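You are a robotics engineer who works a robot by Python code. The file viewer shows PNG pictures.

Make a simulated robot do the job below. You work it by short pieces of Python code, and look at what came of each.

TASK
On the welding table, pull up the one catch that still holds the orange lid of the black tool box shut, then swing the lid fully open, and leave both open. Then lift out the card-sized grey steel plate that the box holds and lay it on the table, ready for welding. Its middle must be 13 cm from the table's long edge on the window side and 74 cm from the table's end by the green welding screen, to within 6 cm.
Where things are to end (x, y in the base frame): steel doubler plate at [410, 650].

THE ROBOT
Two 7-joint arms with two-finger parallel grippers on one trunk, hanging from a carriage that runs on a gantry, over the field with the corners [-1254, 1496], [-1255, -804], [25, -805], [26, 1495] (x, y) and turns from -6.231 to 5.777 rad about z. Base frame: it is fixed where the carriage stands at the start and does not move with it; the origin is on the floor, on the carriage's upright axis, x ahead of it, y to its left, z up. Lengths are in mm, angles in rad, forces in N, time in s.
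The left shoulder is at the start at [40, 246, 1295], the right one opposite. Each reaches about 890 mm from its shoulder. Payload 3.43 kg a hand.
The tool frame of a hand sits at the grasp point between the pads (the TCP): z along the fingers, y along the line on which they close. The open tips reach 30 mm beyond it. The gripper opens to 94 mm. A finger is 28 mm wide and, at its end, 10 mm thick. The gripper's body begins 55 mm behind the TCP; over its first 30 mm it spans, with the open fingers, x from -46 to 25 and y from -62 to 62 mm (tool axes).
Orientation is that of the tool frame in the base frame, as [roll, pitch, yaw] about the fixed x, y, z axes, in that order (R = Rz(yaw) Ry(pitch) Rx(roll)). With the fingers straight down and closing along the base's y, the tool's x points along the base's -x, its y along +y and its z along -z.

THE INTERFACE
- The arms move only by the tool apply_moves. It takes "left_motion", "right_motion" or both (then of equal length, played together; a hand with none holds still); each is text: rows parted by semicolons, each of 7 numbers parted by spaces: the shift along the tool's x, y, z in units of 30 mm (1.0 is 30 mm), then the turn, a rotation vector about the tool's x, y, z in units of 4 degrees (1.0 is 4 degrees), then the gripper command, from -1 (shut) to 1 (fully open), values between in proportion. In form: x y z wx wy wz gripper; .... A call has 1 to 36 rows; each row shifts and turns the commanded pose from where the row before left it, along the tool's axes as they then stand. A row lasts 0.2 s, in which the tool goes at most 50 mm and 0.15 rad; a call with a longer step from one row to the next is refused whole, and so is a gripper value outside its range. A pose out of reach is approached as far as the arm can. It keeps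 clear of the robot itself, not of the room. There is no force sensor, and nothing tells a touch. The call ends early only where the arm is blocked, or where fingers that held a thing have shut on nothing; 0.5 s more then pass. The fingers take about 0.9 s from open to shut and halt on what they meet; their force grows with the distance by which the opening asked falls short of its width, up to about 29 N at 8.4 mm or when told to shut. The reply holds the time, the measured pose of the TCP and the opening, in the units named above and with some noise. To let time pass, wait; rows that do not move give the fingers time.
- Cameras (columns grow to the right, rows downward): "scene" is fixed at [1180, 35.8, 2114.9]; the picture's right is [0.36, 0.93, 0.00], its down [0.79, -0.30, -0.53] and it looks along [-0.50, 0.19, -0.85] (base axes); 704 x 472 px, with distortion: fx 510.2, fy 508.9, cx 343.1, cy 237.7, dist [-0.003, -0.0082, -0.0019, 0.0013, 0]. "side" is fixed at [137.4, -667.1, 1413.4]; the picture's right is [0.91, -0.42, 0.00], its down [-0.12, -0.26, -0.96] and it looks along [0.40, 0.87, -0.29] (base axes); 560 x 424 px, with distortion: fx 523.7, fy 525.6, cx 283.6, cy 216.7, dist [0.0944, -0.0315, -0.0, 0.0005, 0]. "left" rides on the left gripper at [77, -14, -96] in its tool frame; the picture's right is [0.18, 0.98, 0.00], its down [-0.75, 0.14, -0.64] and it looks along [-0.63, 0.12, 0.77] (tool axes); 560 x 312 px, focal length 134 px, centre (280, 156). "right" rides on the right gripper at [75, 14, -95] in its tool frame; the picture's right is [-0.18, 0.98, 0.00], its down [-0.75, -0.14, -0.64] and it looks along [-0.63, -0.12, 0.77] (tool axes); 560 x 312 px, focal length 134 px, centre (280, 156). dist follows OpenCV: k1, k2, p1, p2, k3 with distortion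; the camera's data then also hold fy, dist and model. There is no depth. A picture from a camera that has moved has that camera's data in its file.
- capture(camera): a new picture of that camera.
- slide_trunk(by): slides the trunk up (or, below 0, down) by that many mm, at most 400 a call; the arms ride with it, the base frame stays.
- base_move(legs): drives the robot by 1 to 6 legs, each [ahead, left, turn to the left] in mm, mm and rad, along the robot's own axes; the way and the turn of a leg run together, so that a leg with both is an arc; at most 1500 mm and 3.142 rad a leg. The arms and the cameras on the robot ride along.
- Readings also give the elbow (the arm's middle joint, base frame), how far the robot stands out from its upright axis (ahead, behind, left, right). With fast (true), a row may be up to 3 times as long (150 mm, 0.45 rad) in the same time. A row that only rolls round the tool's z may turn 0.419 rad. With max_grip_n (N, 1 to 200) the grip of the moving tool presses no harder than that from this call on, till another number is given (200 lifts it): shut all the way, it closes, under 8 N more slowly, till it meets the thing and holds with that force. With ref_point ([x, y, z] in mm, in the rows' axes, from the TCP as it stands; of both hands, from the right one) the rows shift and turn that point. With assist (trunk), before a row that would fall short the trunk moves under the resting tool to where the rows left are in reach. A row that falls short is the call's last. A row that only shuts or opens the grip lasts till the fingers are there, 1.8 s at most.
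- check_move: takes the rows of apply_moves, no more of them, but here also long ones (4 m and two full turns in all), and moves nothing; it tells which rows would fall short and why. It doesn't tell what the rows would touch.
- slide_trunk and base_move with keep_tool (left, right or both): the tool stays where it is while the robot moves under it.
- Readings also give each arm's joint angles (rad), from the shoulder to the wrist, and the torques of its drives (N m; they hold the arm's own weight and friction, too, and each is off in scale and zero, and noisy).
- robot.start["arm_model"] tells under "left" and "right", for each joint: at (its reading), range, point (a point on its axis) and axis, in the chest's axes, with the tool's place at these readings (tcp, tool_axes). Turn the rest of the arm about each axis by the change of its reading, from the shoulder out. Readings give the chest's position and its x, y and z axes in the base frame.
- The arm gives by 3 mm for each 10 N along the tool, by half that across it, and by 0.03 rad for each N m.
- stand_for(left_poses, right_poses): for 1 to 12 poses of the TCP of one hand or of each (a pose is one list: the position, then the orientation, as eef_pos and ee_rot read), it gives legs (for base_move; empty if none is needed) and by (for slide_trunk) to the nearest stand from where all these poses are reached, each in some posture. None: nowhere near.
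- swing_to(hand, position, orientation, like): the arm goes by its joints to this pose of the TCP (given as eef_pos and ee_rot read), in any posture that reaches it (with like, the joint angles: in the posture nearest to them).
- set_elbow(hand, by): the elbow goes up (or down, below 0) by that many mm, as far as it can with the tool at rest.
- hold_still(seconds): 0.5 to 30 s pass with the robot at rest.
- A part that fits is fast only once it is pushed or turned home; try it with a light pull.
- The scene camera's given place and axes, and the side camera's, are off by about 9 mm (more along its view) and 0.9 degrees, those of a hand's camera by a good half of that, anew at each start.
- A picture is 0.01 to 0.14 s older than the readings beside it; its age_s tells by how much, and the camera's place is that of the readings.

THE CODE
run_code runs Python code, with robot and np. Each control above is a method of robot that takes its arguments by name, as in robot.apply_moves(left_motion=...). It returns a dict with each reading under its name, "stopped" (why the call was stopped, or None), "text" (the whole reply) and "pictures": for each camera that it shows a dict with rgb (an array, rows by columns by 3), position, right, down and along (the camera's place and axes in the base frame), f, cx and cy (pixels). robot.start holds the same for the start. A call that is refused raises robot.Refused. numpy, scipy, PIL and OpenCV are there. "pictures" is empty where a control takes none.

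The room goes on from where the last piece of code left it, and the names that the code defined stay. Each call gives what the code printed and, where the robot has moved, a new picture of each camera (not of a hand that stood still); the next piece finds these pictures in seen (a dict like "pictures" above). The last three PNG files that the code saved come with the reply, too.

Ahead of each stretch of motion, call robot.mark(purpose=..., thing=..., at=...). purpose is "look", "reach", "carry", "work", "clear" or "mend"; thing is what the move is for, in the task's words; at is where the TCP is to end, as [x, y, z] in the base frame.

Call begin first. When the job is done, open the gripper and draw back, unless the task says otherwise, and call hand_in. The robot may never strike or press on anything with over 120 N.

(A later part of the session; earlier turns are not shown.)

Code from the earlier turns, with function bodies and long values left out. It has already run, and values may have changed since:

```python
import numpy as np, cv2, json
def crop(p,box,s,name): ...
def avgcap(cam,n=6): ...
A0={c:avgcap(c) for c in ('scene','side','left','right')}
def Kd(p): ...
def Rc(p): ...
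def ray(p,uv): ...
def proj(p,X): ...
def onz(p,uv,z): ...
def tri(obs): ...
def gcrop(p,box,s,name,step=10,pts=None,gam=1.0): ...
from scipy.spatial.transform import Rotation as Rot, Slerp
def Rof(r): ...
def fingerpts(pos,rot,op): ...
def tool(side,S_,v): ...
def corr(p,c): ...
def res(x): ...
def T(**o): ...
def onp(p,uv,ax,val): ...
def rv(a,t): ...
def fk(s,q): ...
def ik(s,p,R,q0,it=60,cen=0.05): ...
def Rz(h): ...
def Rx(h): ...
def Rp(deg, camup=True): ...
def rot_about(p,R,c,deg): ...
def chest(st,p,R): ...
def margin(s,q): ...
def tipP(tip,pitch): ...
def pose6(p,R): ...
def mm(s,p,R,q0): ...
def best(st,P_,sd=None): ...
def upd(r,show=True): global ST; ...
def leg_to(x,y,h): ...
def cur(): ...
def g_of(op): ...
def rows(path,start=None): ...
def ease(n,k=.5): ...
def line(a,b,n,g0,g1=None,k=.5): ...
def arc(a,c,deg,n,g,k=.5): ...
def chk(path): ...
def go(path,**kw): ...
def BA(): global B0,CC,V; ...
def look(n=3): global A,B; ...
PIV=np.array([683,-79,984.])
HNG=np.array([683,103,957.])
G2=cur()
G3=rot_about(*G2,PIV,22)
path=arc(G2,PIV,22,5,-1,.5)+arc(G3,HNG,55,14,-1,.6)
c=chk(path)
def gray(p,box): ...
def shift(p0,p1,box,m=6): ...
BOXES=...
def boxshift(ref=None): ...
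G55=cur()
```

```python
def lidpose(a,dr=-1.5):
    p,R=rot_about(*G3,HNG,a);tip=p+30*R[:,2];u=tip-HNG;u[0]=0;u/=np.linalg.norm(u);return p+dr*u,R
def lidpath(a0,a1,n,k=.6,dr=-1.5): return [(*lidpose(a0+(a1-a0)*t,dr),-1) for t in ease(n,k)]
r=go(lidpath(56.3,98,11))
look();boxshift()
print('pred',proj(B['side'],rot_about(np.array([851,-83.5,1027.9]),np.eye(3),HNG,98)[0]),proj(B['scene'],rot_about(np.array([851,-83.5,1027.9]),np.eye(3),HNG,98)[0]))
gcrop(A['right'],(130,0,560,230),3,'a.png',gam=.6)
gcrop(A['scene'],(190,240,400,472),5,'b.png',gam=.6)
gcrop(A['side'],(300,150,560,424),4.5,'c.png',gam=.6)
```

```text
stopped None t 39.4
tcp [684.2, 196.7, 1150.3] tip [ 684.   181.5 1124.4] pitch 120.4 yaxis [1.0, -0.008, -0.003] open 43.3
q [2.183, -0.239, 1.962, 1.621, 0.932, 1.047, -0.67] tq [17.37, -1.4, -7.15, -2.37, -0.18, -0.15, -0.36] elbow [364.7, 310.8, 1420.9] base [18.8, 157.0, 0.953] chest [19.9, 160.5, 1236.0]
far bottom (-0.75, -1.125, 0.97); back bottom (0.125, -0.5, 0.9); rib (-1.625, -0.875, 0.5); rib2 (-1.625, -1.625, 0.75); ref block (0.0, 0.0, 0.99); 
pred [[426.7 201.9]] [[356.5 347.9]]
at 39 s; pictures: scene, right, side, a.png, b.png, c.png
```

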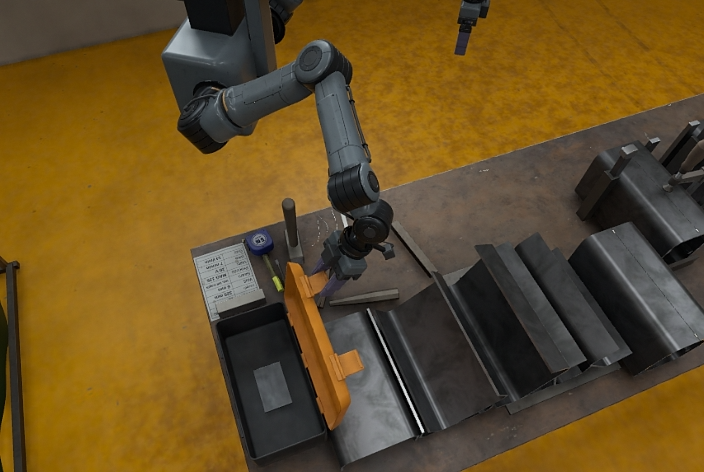

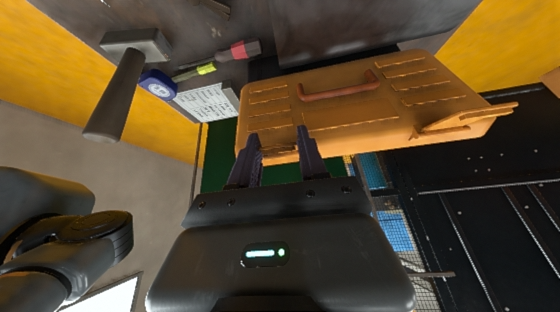

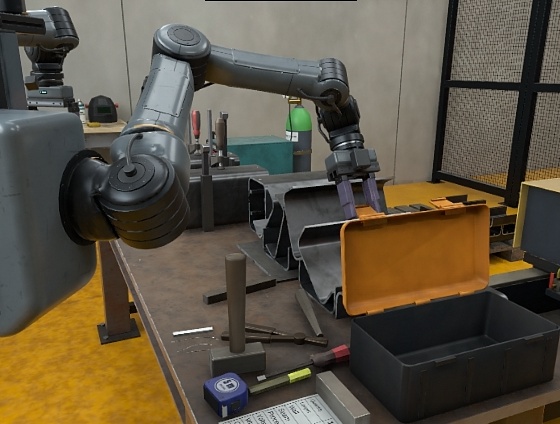

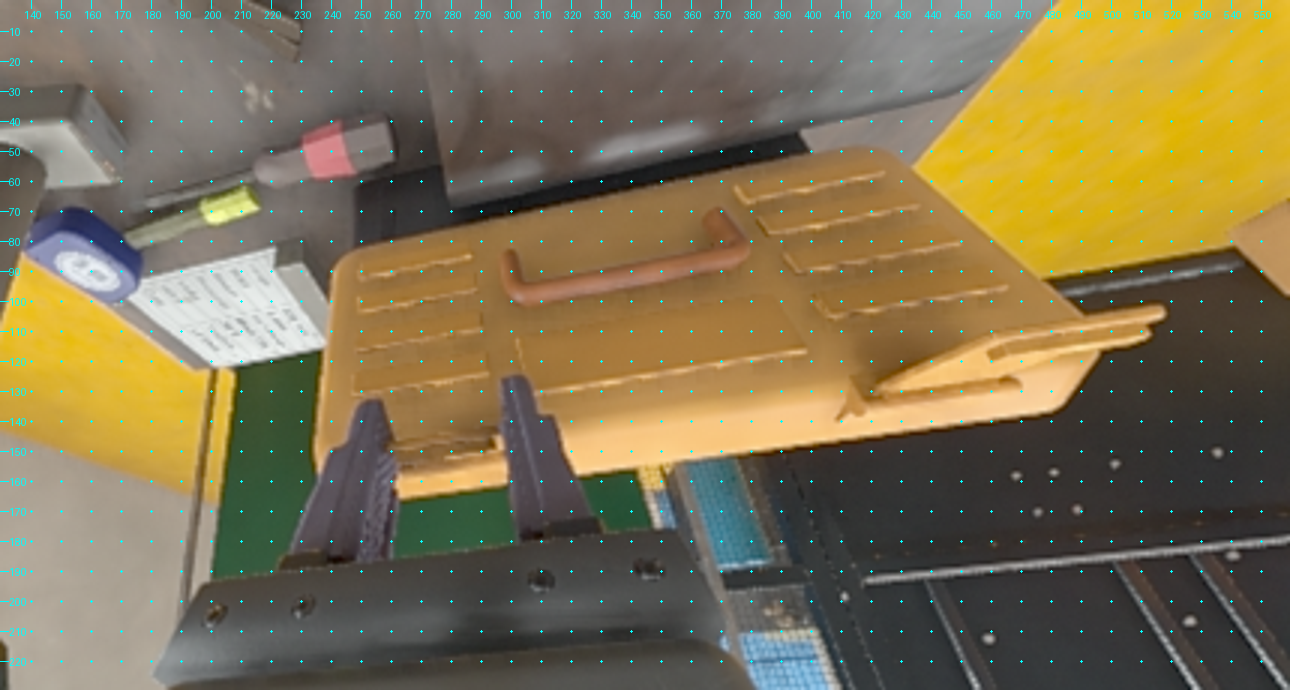

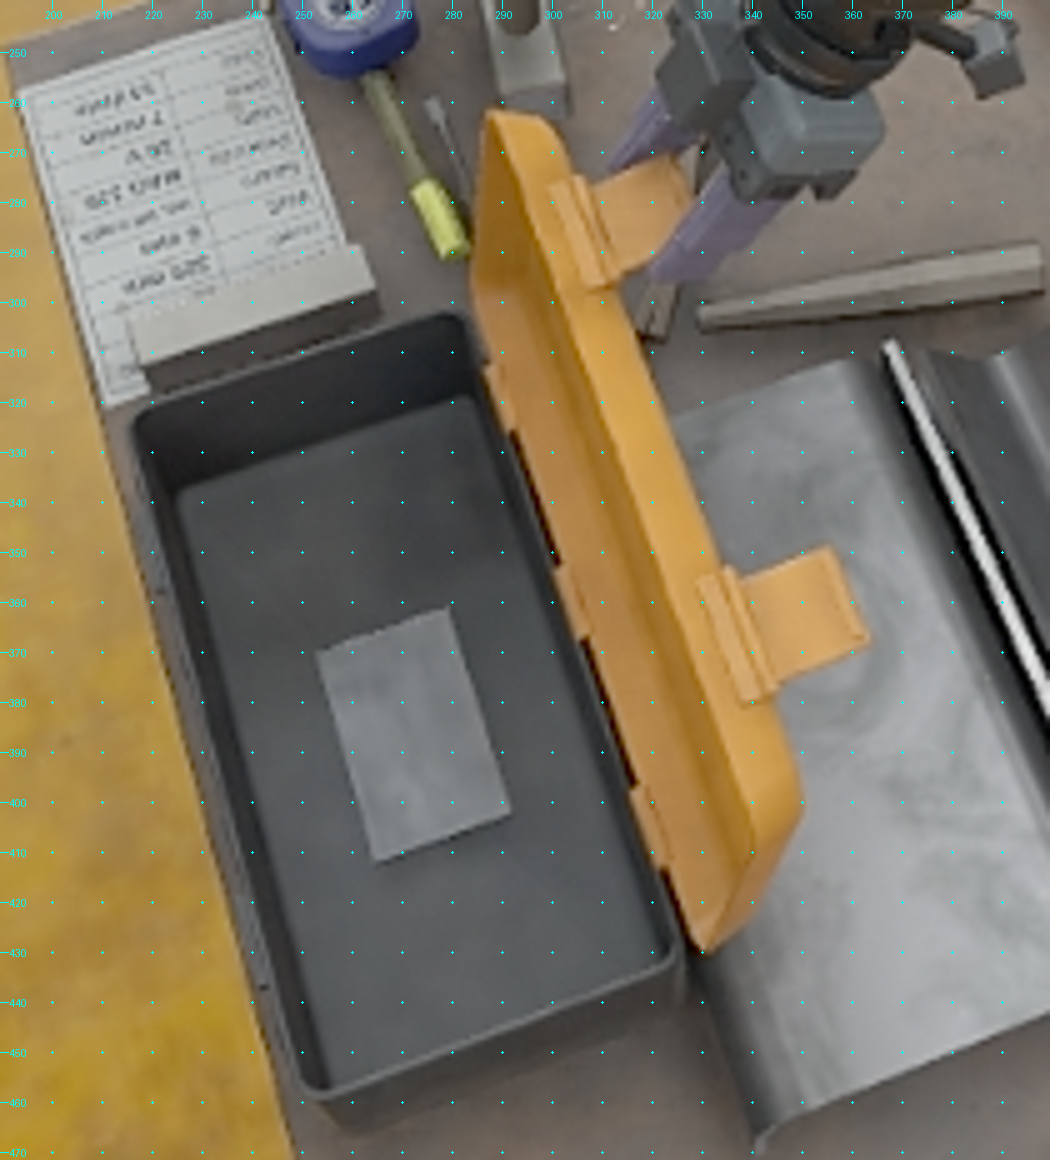

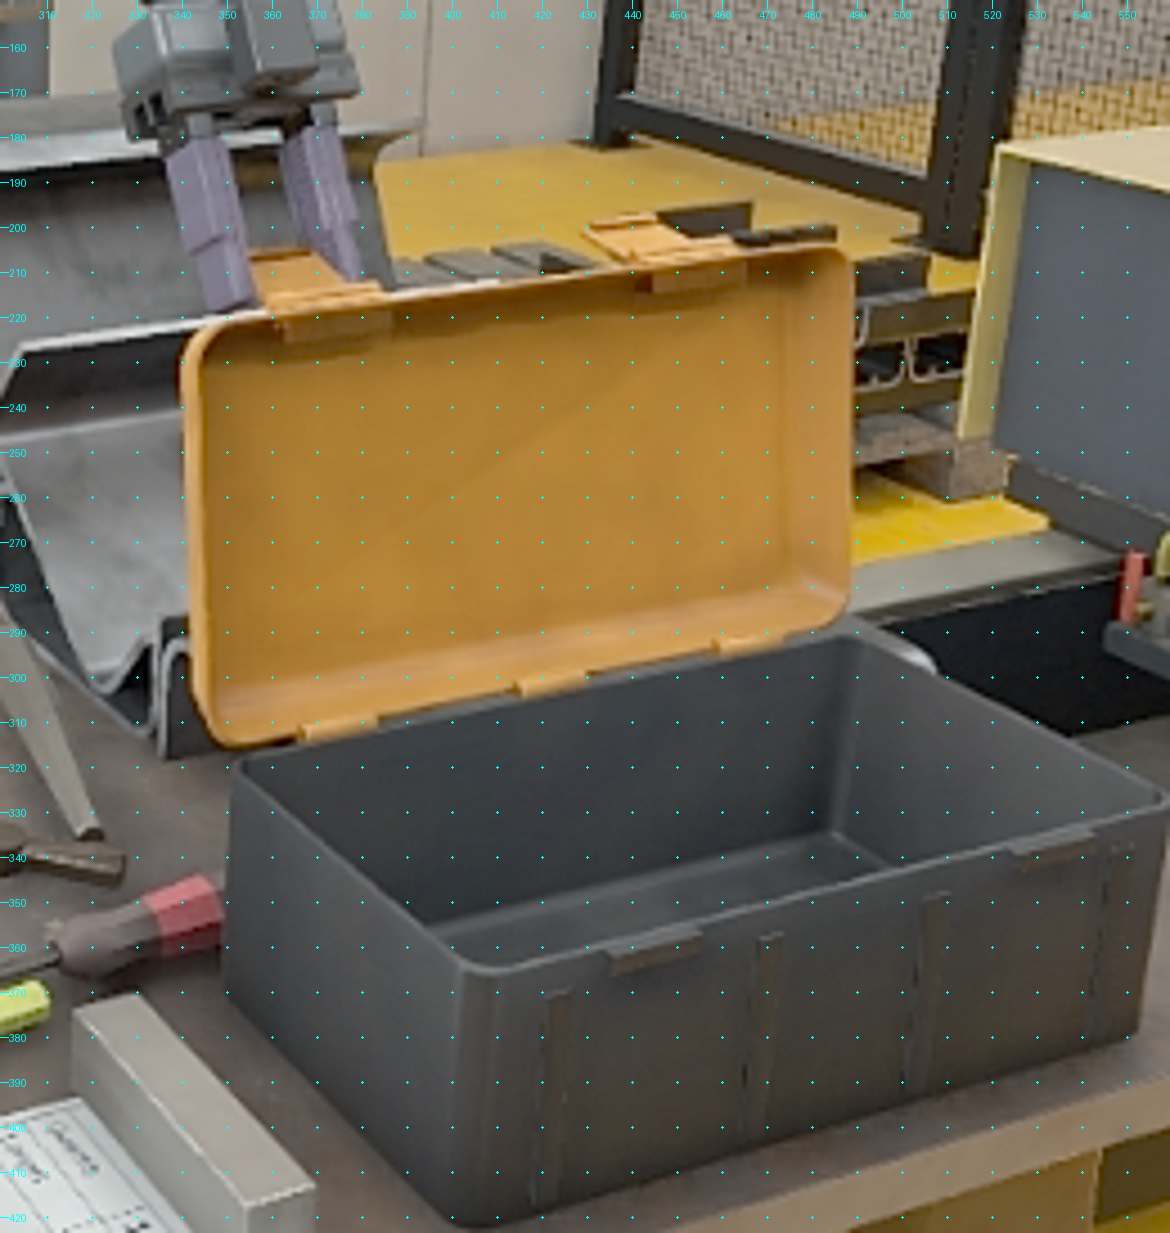

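```python
A98=A;B98=B
BOXES={'far bottom':(535,368,554,388),'back bottom':(345,362,365,385),'keeper':(430,352,478,368),'corner':(398,358,432,380)}
la=98
def step(d):
    global la
    ref=A
    r=go(lidpath(la,la+d,3));la+=d
    look(2)
    s=[shift(ref['side'],A['side'],b) for b in BOXES.values()]
    h=shift(ref['right'],A['right'],(292,65,385,105),12)
    print(la,s,'lid in hand view',h)
    return max(np.hypot(*x[:2]) for x in s)>1.0 or np.hypot(*h[:2])>1.5 or r['stopped']
for d in (5,4,4,4):
    if step(d): break
gcrop(A['right'],(130,0,560,230),3,'a.png',gam=.6)
gcrop(A['scene'],(190,240,400,472),5,'b.png',gam=.6)
gcrop(A['side'],(300,150,560,424),4.5,'c.png',gam=.6)
```

```text
stopped None t 40.5
tcp [681.6, 215.8, 1141.7] tip [ 681.6  198.6 1117.1] pitch 125.1 yaxis [1.0, -0.0, -0.0] open 43.7
q [2.138, -0.264, 1.995, 1.571, 0.911, 1.103, -0.618] tq [15.95, -0.75, -6.47, -1.29, -0.49, -0.7, -0.34] elbow [361.3, 318.7, 1405.3] base [18.7, 157.0, 0.953] chest [20.2, 160.7, 1236.0]
103 [(-0.75, -0.375, 0.98), (-0.125, 0.125, 0.99), (-0.125, -0.125, 0.99), (0.0, 0.0, 0.99)] lid in hand view (-0.625, 1.25, 0.95)
stopped None t 41.4
tcp [682.6, 226.8, 1132.8] tip [ 682.6  207.6 1109.8] pitch 129.9 yaxis [1.0, -0.001, -0.0] open 43.7
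q [2.093, -0.274, 2.012, 1.524, 0.892, 1.162, -0.581] tq [14.44, 4.57, -6.97, -1.0, -0.92, -1.53, -0.37] elbow [362.3, 329.5, 1389.7] base [18.7, 157.0, 0.953] chest [19.4, 161.4, 1234.0]
107 [(0.0, 0.0, 1.0), (0.0, 0.0, 1.0), (0.0, 0.0, 1.0), (0.0, 0.0, 1.0)] lid in hand view (0.125, -1.375, 0.94)
stopped None t 42.5
tcp [683.9, 235.9, 1123.5] tip [ 684.   215.4 1101.6] pitch 133.0 yaxis [1.0, -0.002, 0.007] open 43.3
q [2.058, -0.278, 2.035, 1.484, 0.873, 1.201, -0.546] tq [13.63, 3.05, -4.08, -1.63, -0.42, -1.88, -0.3] elbow [363.5, 333.0, 1377.3] base [18.8, 157.0, 0.953] chest [19.7, 160.9, 1234.0]
111 [(0.75, -0.125, 0.98), (0.5, -0.125, 0.99), (0.375, -1.0, 0.98), (0.375, -1.0, 0.98)] lid in hand view (-0.375, 1.5, 0.96)
at 43 s; pictures: scene, right, side, a.png, b.png, c.png
```

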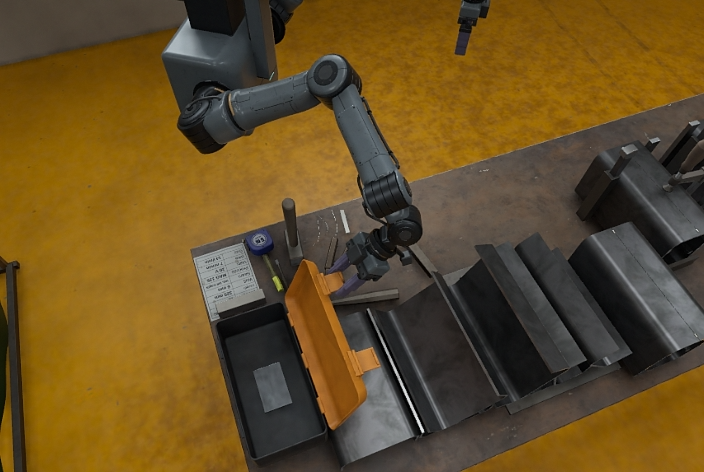

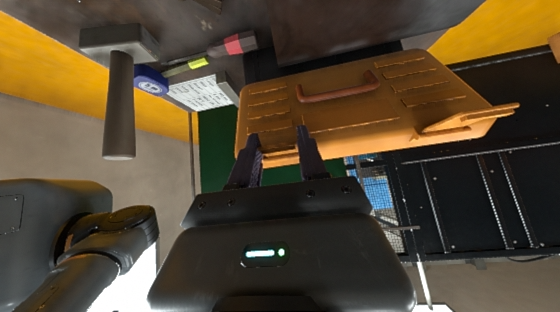

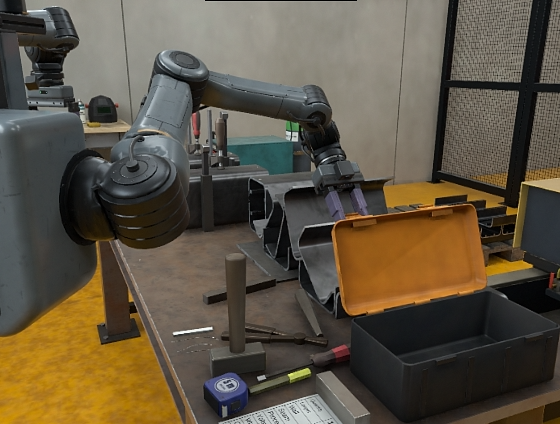

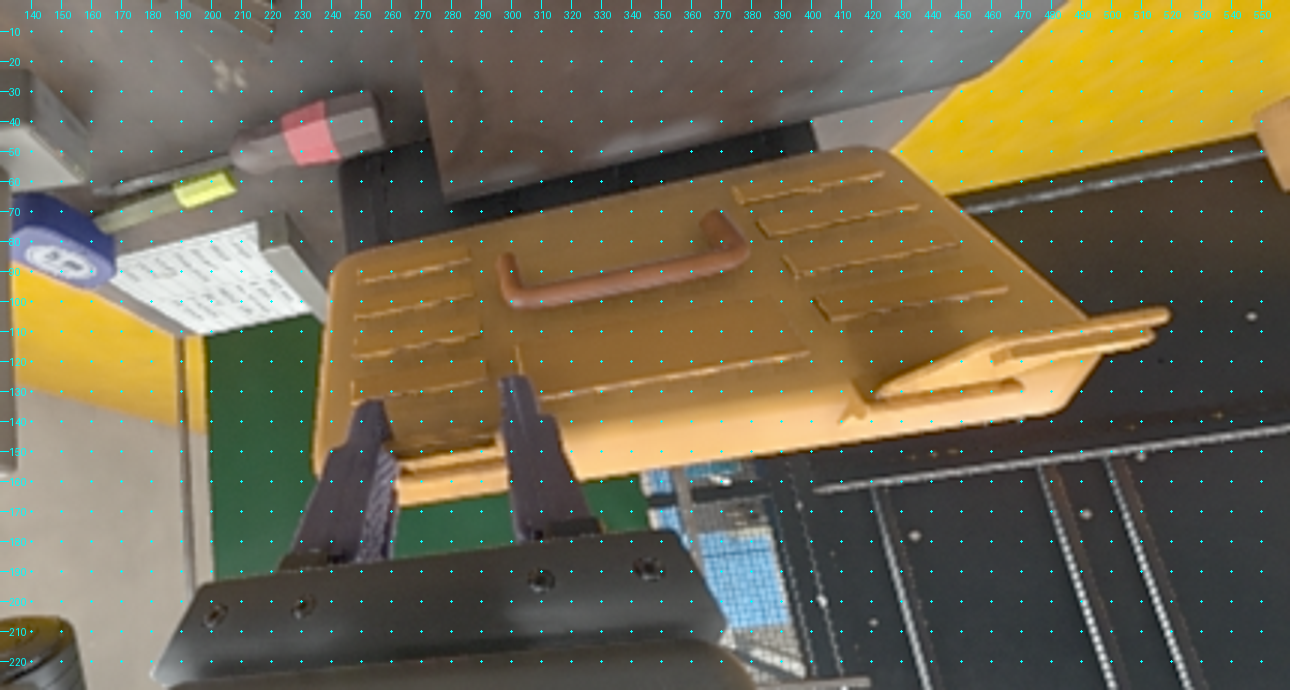

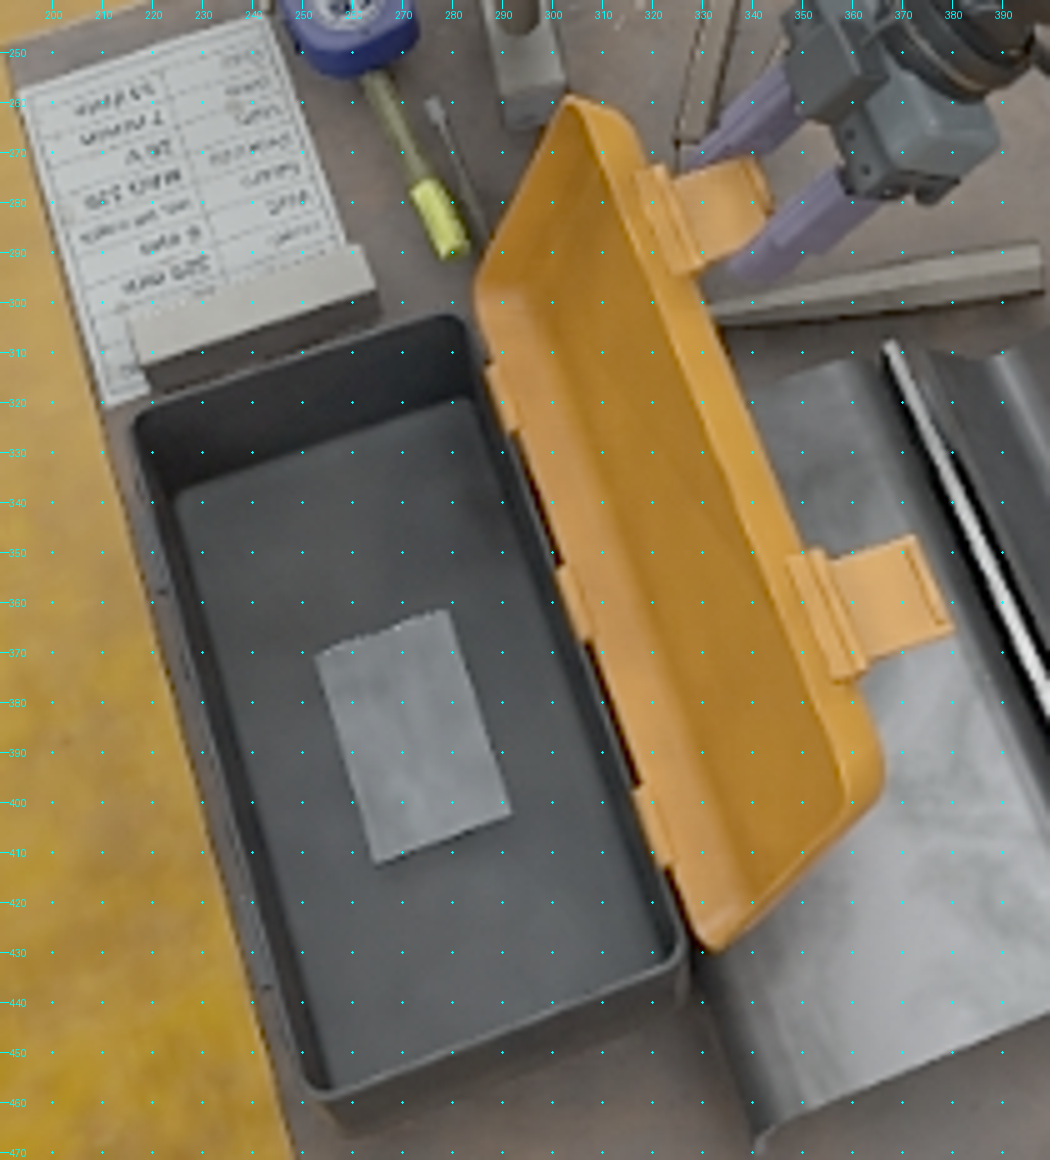

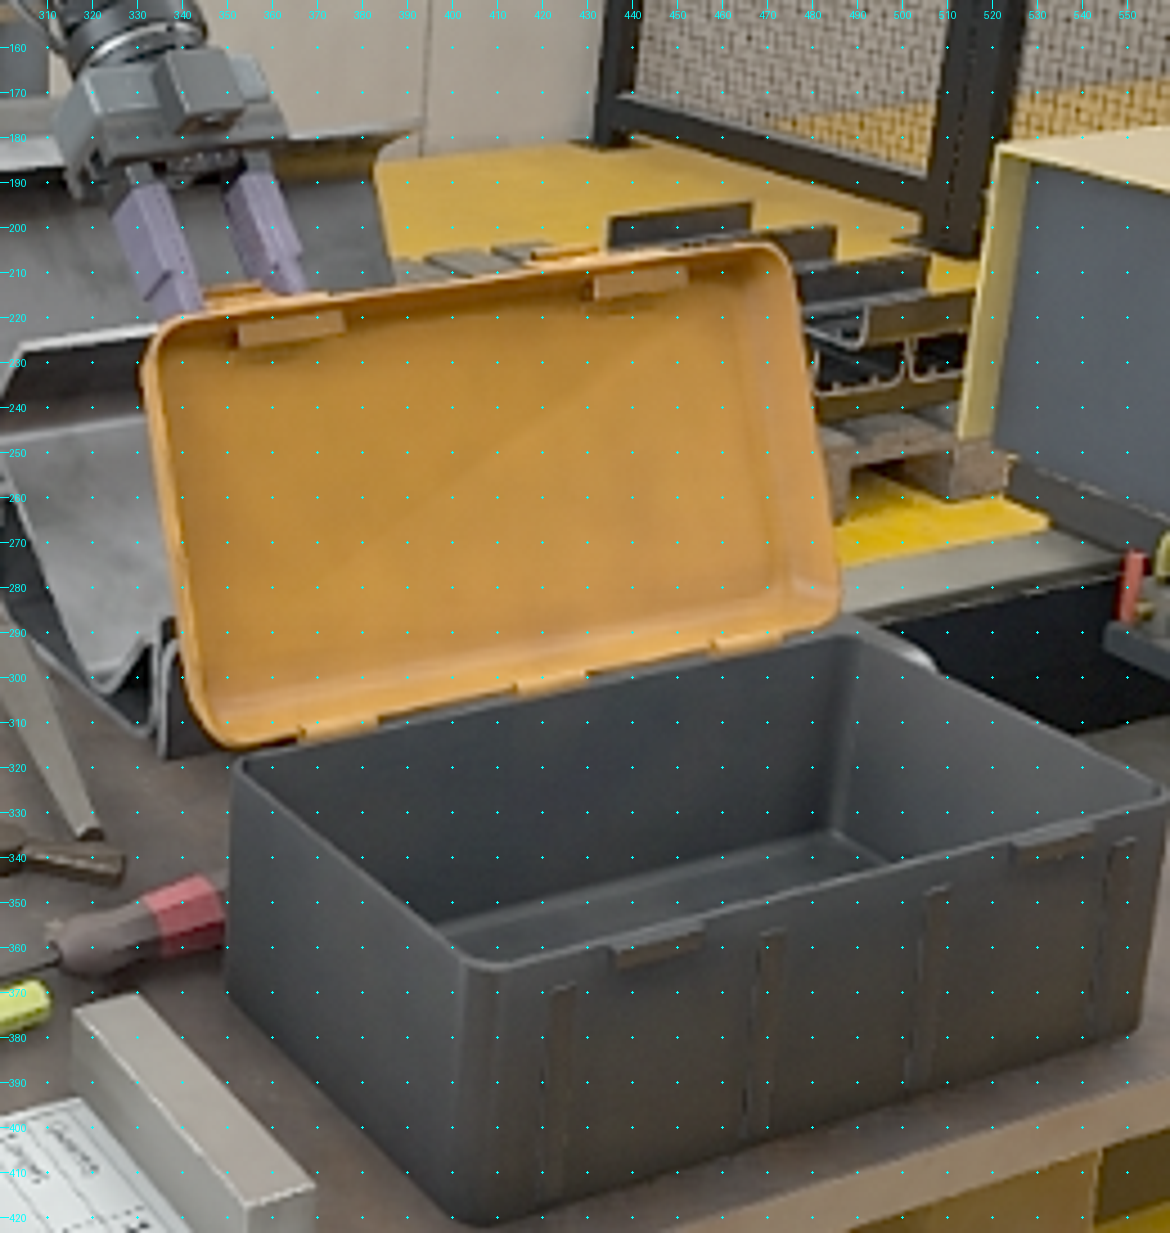

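```python
A111=A;B111=B
for nm,uv in(('98',(355.5,349)),('111',(372.5,346.7))):
    X=onp(B['scene'],uv,0,852);d=X-[852,105,957];print(nm,X,np.degrees(np.arctan2(d[2],-d[1])-np.arctan2(1027.9-957,186.5)),np.linalg.norm(d))
step(1.5)
```

```text
98 [ 852.   196.6 1130.8] 96.96774730245012 196.47534200307967
111 [ 852.   235.3 1106.6] 110.23958494378694 198.45199198848968
stopped None t 43.5
tcp [683.8, 242.2, 1118.4] tip [ 684.   221.1 1097.1] pitch 134.7 yaxis [1.0, 0.003, 0.004] open 43.3
q [2.039, -0.278, 2.051, 1.457, 0.866, 1.225, -0.531] tq [15.23, 0.22, -4.81, -0.5, -0.07, -1.66, -0.47] elbow [365.8, 334.2, 1374.5] base [18.7, 157.0, 0.953] chest [20.3, 159.5, 1234.4]
112.5 [(-1.75, 0.0, 0.93), (0.25, -0.125, 0.99), (-0.375, -3.125, 0.97), (-0.375, -3.125, 0.95)] lid in hand view (0.5, 0.75, 0.97)
at 44 s; pictures: scene, right, side
```

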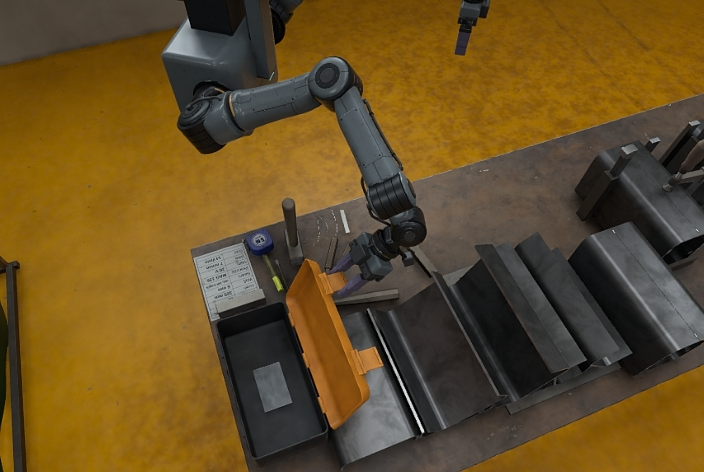

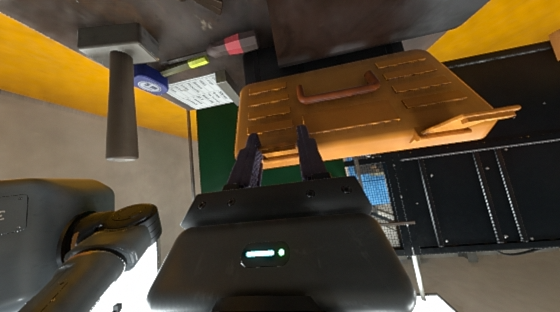

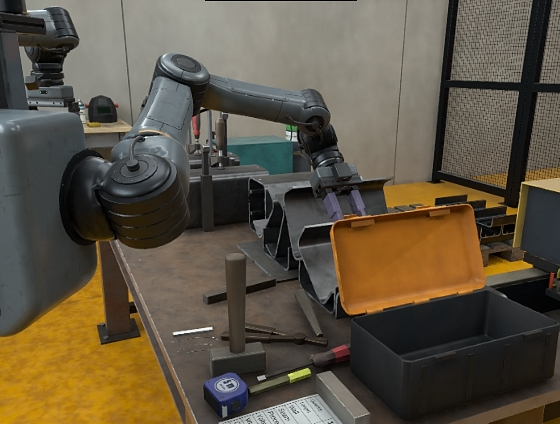

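```python
PC=np.array([onz(B98['scene'],uv,858) for uv in[(252.7,369.7),(279,361),(291.5,401.7),(264.3,412)]]);print(PC,PC.mean(0))
from scipy.interpolate import CubicSpline
def spline(wps,R0,R1,n,g,k=.6,rot=(0,1)):
    W=np.array(wps,float);s=np.r_[0,np.cumsum(np.linalg.norm(np.diff(W,axis=0),axis=1))];cs=CubicSpline(s/s[-1],W,bc_type='natural')
    w=Rot.from_matrix(R0.T@R1).as_rotvec();out=[]
    for t in ease(n,k):
        u=np.clip((t-rot[0])/(rot[1]-rot[0]),0,1);out.append((cs(t),R0@Rot.from_rotvec(w*u).as_matrix(),g))
    return out
rel=lidpose(110.3)
RD=Rof([np.pi,0,np.pi])
over=spline([rel[0],rel[0]+[2,12,42],[705,185,1215],[750,60,1185],[774,18,1090],[776,15,1000]],rel[1],RD,26,1,rot=(.08,.85))
for p,R,g in over:
    F=fingerpts(p,Rot.from_matrix(R).as_euler('xyz'),94);print(p,'tips y',F[:,1].min().round(),F[:,1].max().round(),'zmin',F[:,2].min().round())
chk(lidpath(112.5,110.3,2)+over)
```

```text
[[721.2 -19.4 858. ]
 [723.1  49.  858. ]
 [831.4  46.8 858. ]
 [831.4 -21.8 858. ]] [776.7  13.6 858. ]
[ 683.2  239.2 1132.1] tips y 209.0 229.0 zmin 1100.0
[ 683.4  243.3 1142.1] tips y 213.0 233.0 zmin 1110.0
[ 684.   246.8 1153.6] tips y 216.0 237.0 zmin 1122.0
[ 685.1  247.6 1166.2] tips y 215.0 240.0 zmin 1134.0
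[ 687.4  243.2 1179.1] tips y 208.0 240.0 zmin 1145.0
[ 691.   232.7 1191.6] tips y 194.0 235.0 zmin 1156.0
[ 695.9  216.4 1202.7] tips y 174.0 224.0 zmin 1166.0
[ 701.9  195.6 1211.8] tips y 149.0 209.0 zmin 1173.0
[ 708.7  172.7 1217.8] tips y 123.0 192.0 zmin 1178.0
[ 716.1  149.3 1220.2] tips y 96.0 174.0 zmin 1180.0
[ 723.9  126.3 1218.7] tips y 70.0 157.0 zmin 1178.0
[ 731.8  104.3 1213.2] tips y 46.0 140.0 zmin 1172.0
[ 739.6   84.  1203.9] tips y 24.0 125.0 zmin 1163.0
[ 747.2   66.1 1190.8] tips y 4.0 112.0 zmin 1150.0
[ 754.3   51.1 1174.6] tips y -11.0 100.0 zmin 1135.0
[ 760.7   39.1 1156. ] tips y -23.0 91.0 zmin 1118.0
[ 766.1   30.  1136. ] tips y -32.0 84.0 zmin 1099.0
[ 770.3   23.4 1115.6] tips y -38.0 79.0 zmin 1081.0
[ 773.3   18.9 1095.6] tips y -41.0 76.0 zmin 1063.0
[ 775.2   16.3 1076.9] tips y -42.0 73.0 zmin 1046.0
[ 776.1   14.9 1059.6] tips y -42.0 72.0 zmin 1030.0
[ 776.5   14.4 1044. ] tips y -43.0 71.0 zmin 1014.0
[ 776.5   14.4 1030.1] tips y -43.0 71.0 zmin 1000.0
[ 776.3   14.5 1018.1] tips y -42.0 72.0 zmin 988.0
[ 776.2   14.8 1008.1] tips y -42.0 72.0 zmin 978.0
[ 776.   15. 1000.] tips y -42.0 72.0 zmin 970.0
every row is in reach
at 44 s; pictures: scene, side
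```

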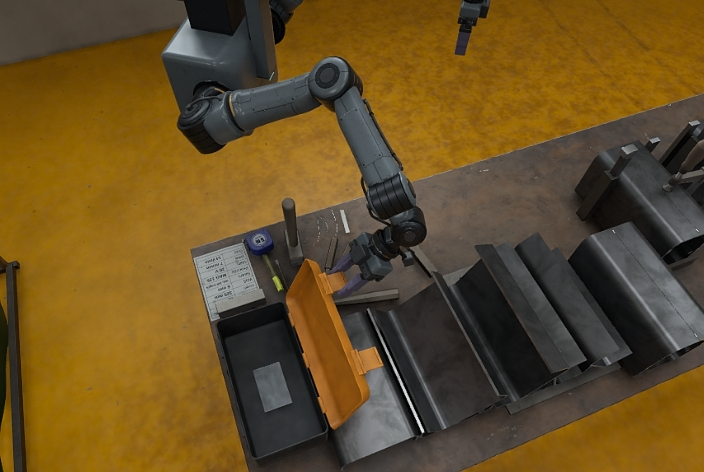

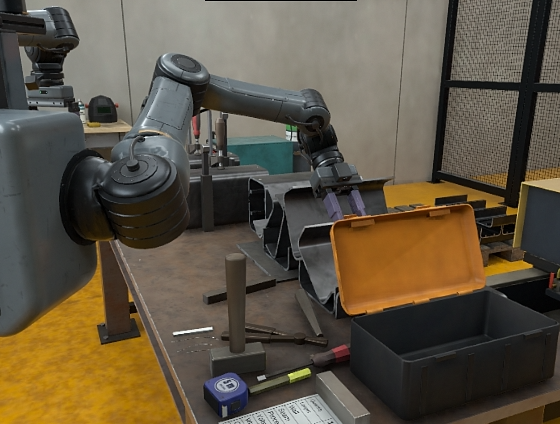

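```python
robot.mark(purpose='clear',thing='the orange lid of the tool box',at=rel[0].tolist())
r=go(lidpath(112.5,110.3,2)+[(*rel,g_of(72))])
look(2);boxshift(A98)
robot.mark(purpose='reach',thing='the grey steel plate',at=[777,14,886])
over=[(p,R,g_of(min(94.1,72+3*(i+1)))) for i,(p,R,g) in enumerate(over)]
r=go(over)
look(6);boxshift(A98);AP=A;BP=B
gcrop(A['right'],(180,20,380,200),6,'a.png',gam=.6,pts=proj(B['right'],PC))
gcrop(A['scene'],(190,240,400,472),5,'b.png',gam=.6)
gcrop(A['side'],(300,150,560,424),4.5,'c.png',gam=.6,pts=proj(B['side'],fingerpts(r['right_eef_pos'],r['right_ee_rot'],r['right_opening'])))
```

```text
stopped None t 44.6
tcp [683.1, 234.0, 1118.3] tip [ 683.3  214.2 1095.7] pitch 131.2 yaxis [1.0, 0.012, 0.0] open 71.4
q [2.058, -0.279, 2.028, 1.503, 0.881, 1.161, -0.564] tq [20.09, -0.95, -9.21, -1.74, -0.63, 0.35, -0.41] elbow [366.1, 332.3, 1377.9] base [18.8, 157.0, 0.953] chest [19.8, 159.3, 1234.3]
far bottom (0.375, -0.125, 0.98); back bottom (0.5, 0.0, 0.99); keeper (1.75, 0.125, 0.98); corner (1.5, 0.375, 0.97); 
stopped None t 50.3
tcp [773.6, 14.6, 999.4] tip [773.7  14.6 969.4] pitch 90.1 yaxis [0.004, 1.0, -0.002] open 92.5
q [2.005, 0.44, 1.834, 1.461, 1.152, 0.436, -2.559] tq [13.77, -7.03, -7.49, -2.15, -0.07, -0.18, -0.07] elbow [538.4, 170.0, 1349.5] base [18.7, 157.0, 0.953] chest [18.2, 160.6, 1235.1]
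far bottom (0.375, -0.125, 0.99); back bottom (0.5, -0.125, 0.98); keeper (1.75, 0.125, 0.96); corner (1.25, 0.5, 0.95);
at 50 s; pictures: scene, right, side, a.png, b.png, c.png
```

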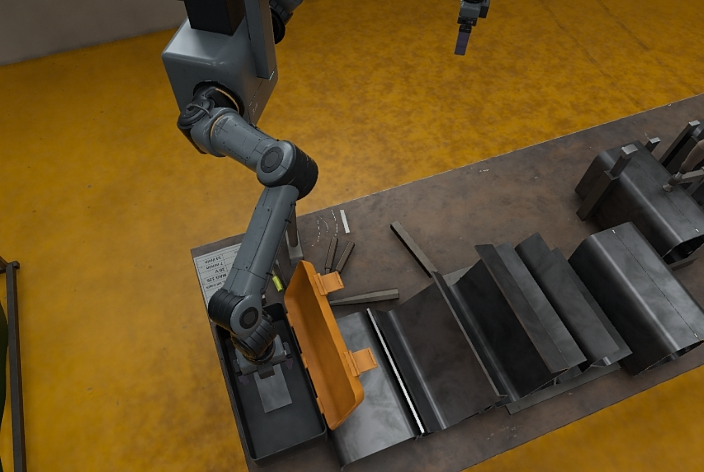

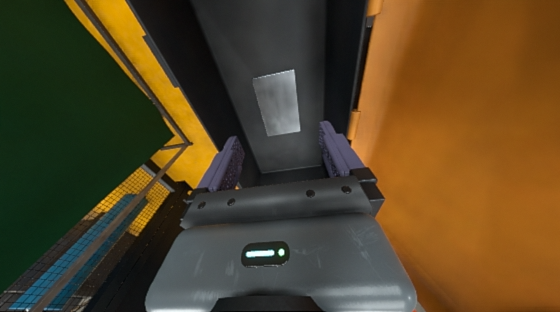

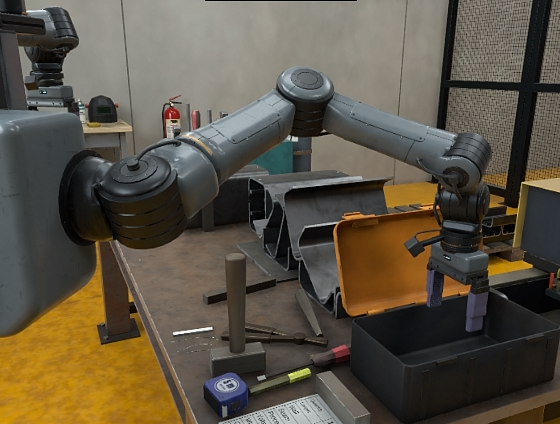

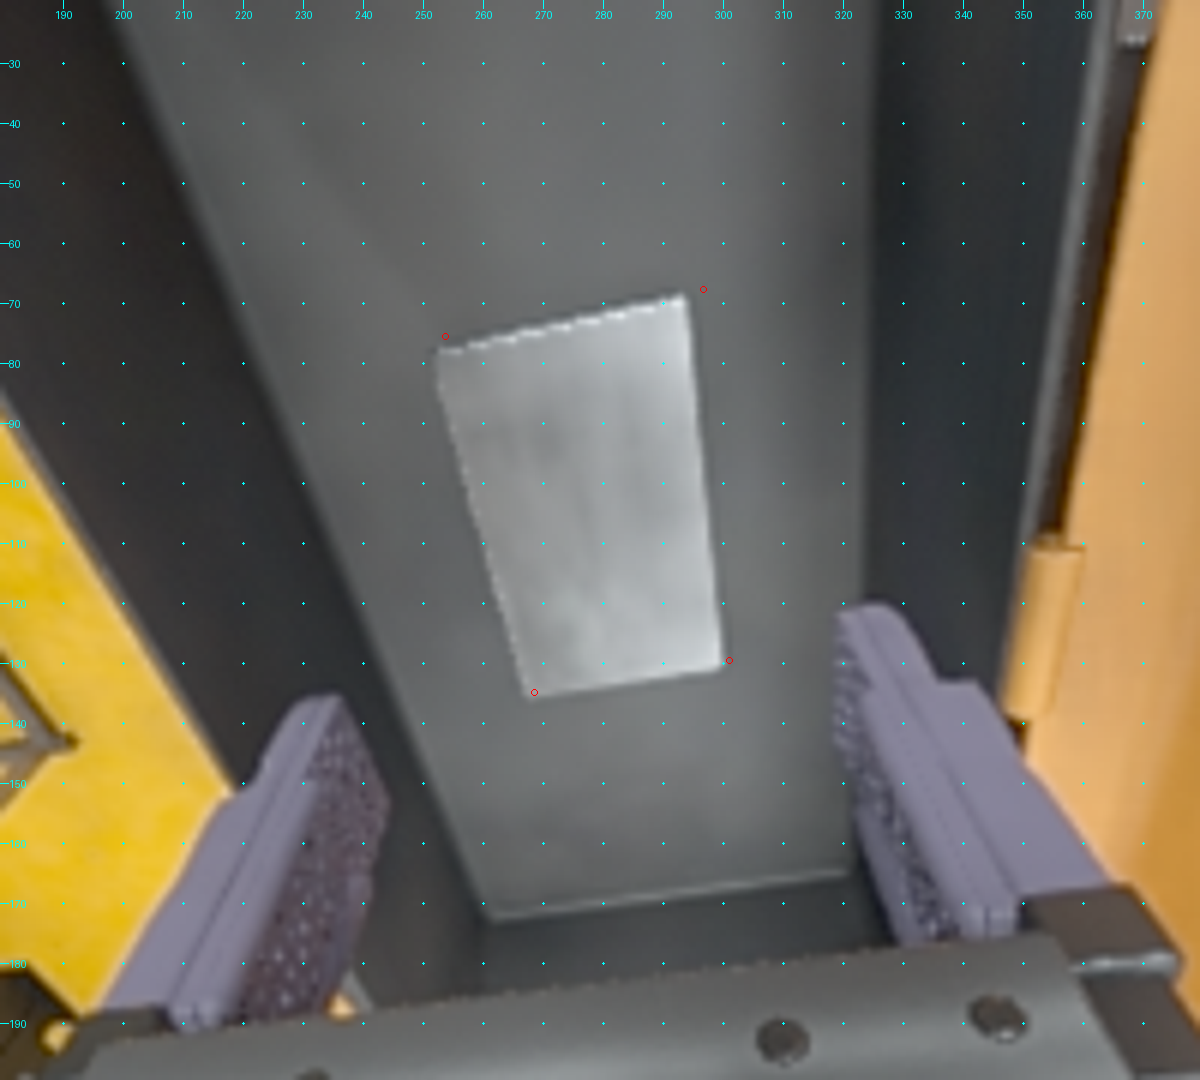

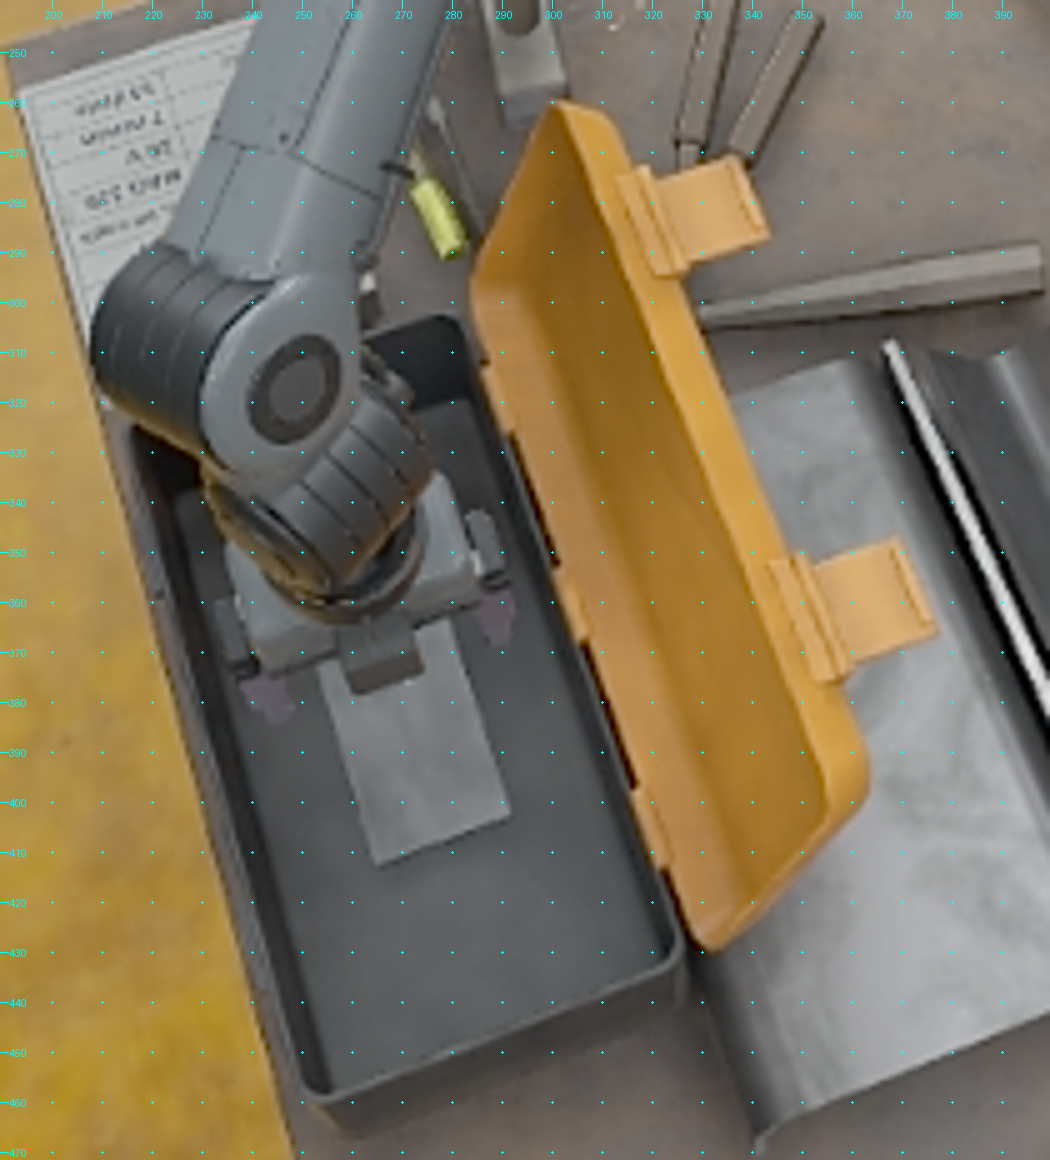

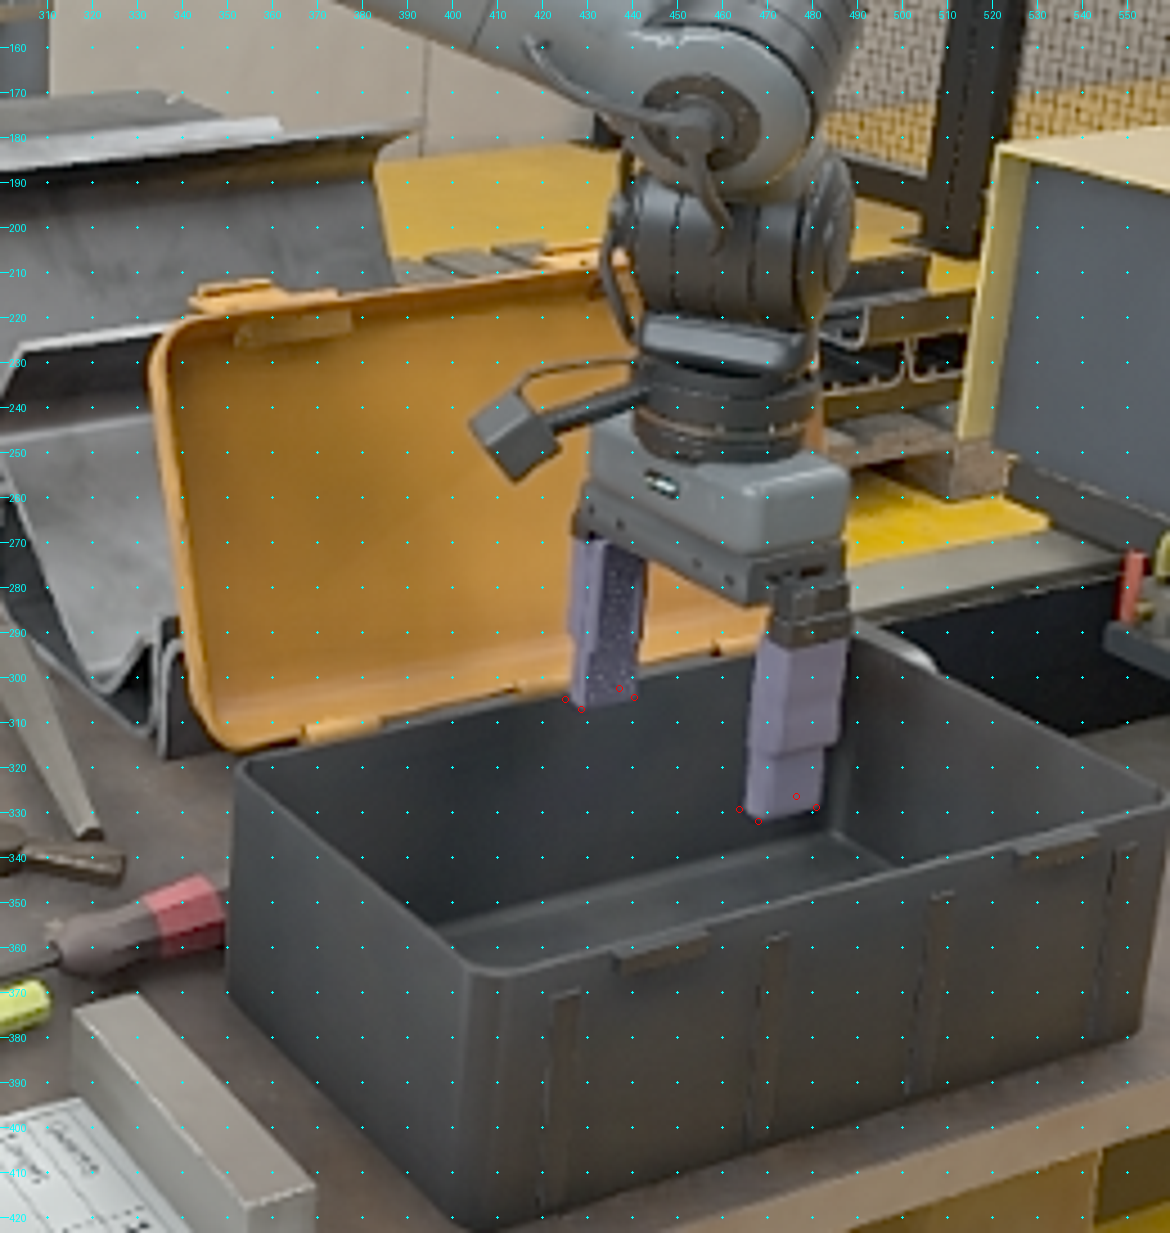

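```python
print(shift(A98['scene'],A['scene'],(255,392,297,418)))
hc=[(252.2,78),(294,68.7),(300,130.7),(267.5,136)];sc=[(252.7,370.2),(279,361.5),(291.5,402.3),(264.4,412.5)]
for h,s in zip(hc,sc): print(tri([(B['right'],h),(B['scene'],s)]))
for z in(854,857,860):
    Q=np.array([onz(B['right'],h,z) for h in hc]);print(z,Q.mean(0),np.linalg.norm(Q-np.roll(Q,1,0),axis=1),np.degrees(np.arctan2(*(Q[2]+Q[3]-Q[0]-Q[1])[[1,0]])))
    Q=np.array([onz(B['scene'],h,z) for h in sc]);print(z,Q.mean(0),np.linalg.norm(Q-np.roll(Q,1,0),axis=1),np.degrees(np.arctan2(*(Q[2]+Q[3]-Q[0]-Q[1])[[1,0]])))
print('floor corner',tri([(B['right'],(321,165)),(B['side'],(485,334.5))]))
print('floor edges',[onz(B['right'],uv,853) for uv in[(261.5,173),(321,165),(202,30),(325.5,30)]])
print('rim',[onz(B['right'],uv,957) for uv in[(180,86),(217,148),(361,30),(348,120)]])
gcrop(A['right'],(240,55,310,145),13,'a.png',step=5,gam=.8)
gcrop(A['scene'],(245,375,300,420),20,'b.png',step=5,gam=.6)
```

```text
(0.125, 0.375, 0.96)
(array([723.6, -20.7, 862.6]), [array([0.8, 0.1]), array([-0.5,  0. ])])
(array([723.7,  46.7, 855.5]), [array([ 1.2, -0.4]), array([-0.7,  0.3])])
(array([833. ,  45.4, 858.8]), [array([ 0.5, -0.1]), array([-0.4,  0.2])])
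(array([832.8, -23.1, 859.5]), [array([ 0.6, -0. ]), array([-0.5,  0.1])])
854 [780.1  10.1 854. ] [111.4  68.5 111.8  70.1] -0.5132484024191674
854 [776.7  13.2 854. ] [110.6  68.6 108.8  68.5] -1.1543682784042215
857 [779.   10.4 857. ] [110.1  67.7 110.4  69.3] -0.5132484024191665
857 [777.7  13.3 857. ] [110.3  68.4 108.5  68.4] -1.1543682784042222
860 [777.9  10.6 860. ] [108.7  66.9 109.1  68.4] -0.5132484024191681
860 [778.6  13.3 860. ] [110.1  68.3 108.3  68.2] -1.1543682784042222
floor corner (array([938.8,  87.9, 860.2]), [array([ 0. , -0.2]), array([ 0.2, -0.1])])
floor edges [array([947.2, -69.7, 853. ]), array([946.8,  89.6, 853. ]), array([657.2, -73.1, 853. ]), array([687.5,  92.5, 853. ])]
rim [array([703.8, -75. , 957. ]), array([781.3, -75.4, 957. ]), array([693.5,  93.5, 957. ]), array([771.8,  94. , 957. ])]
at 50 s; pictures: a.png, b.png
```

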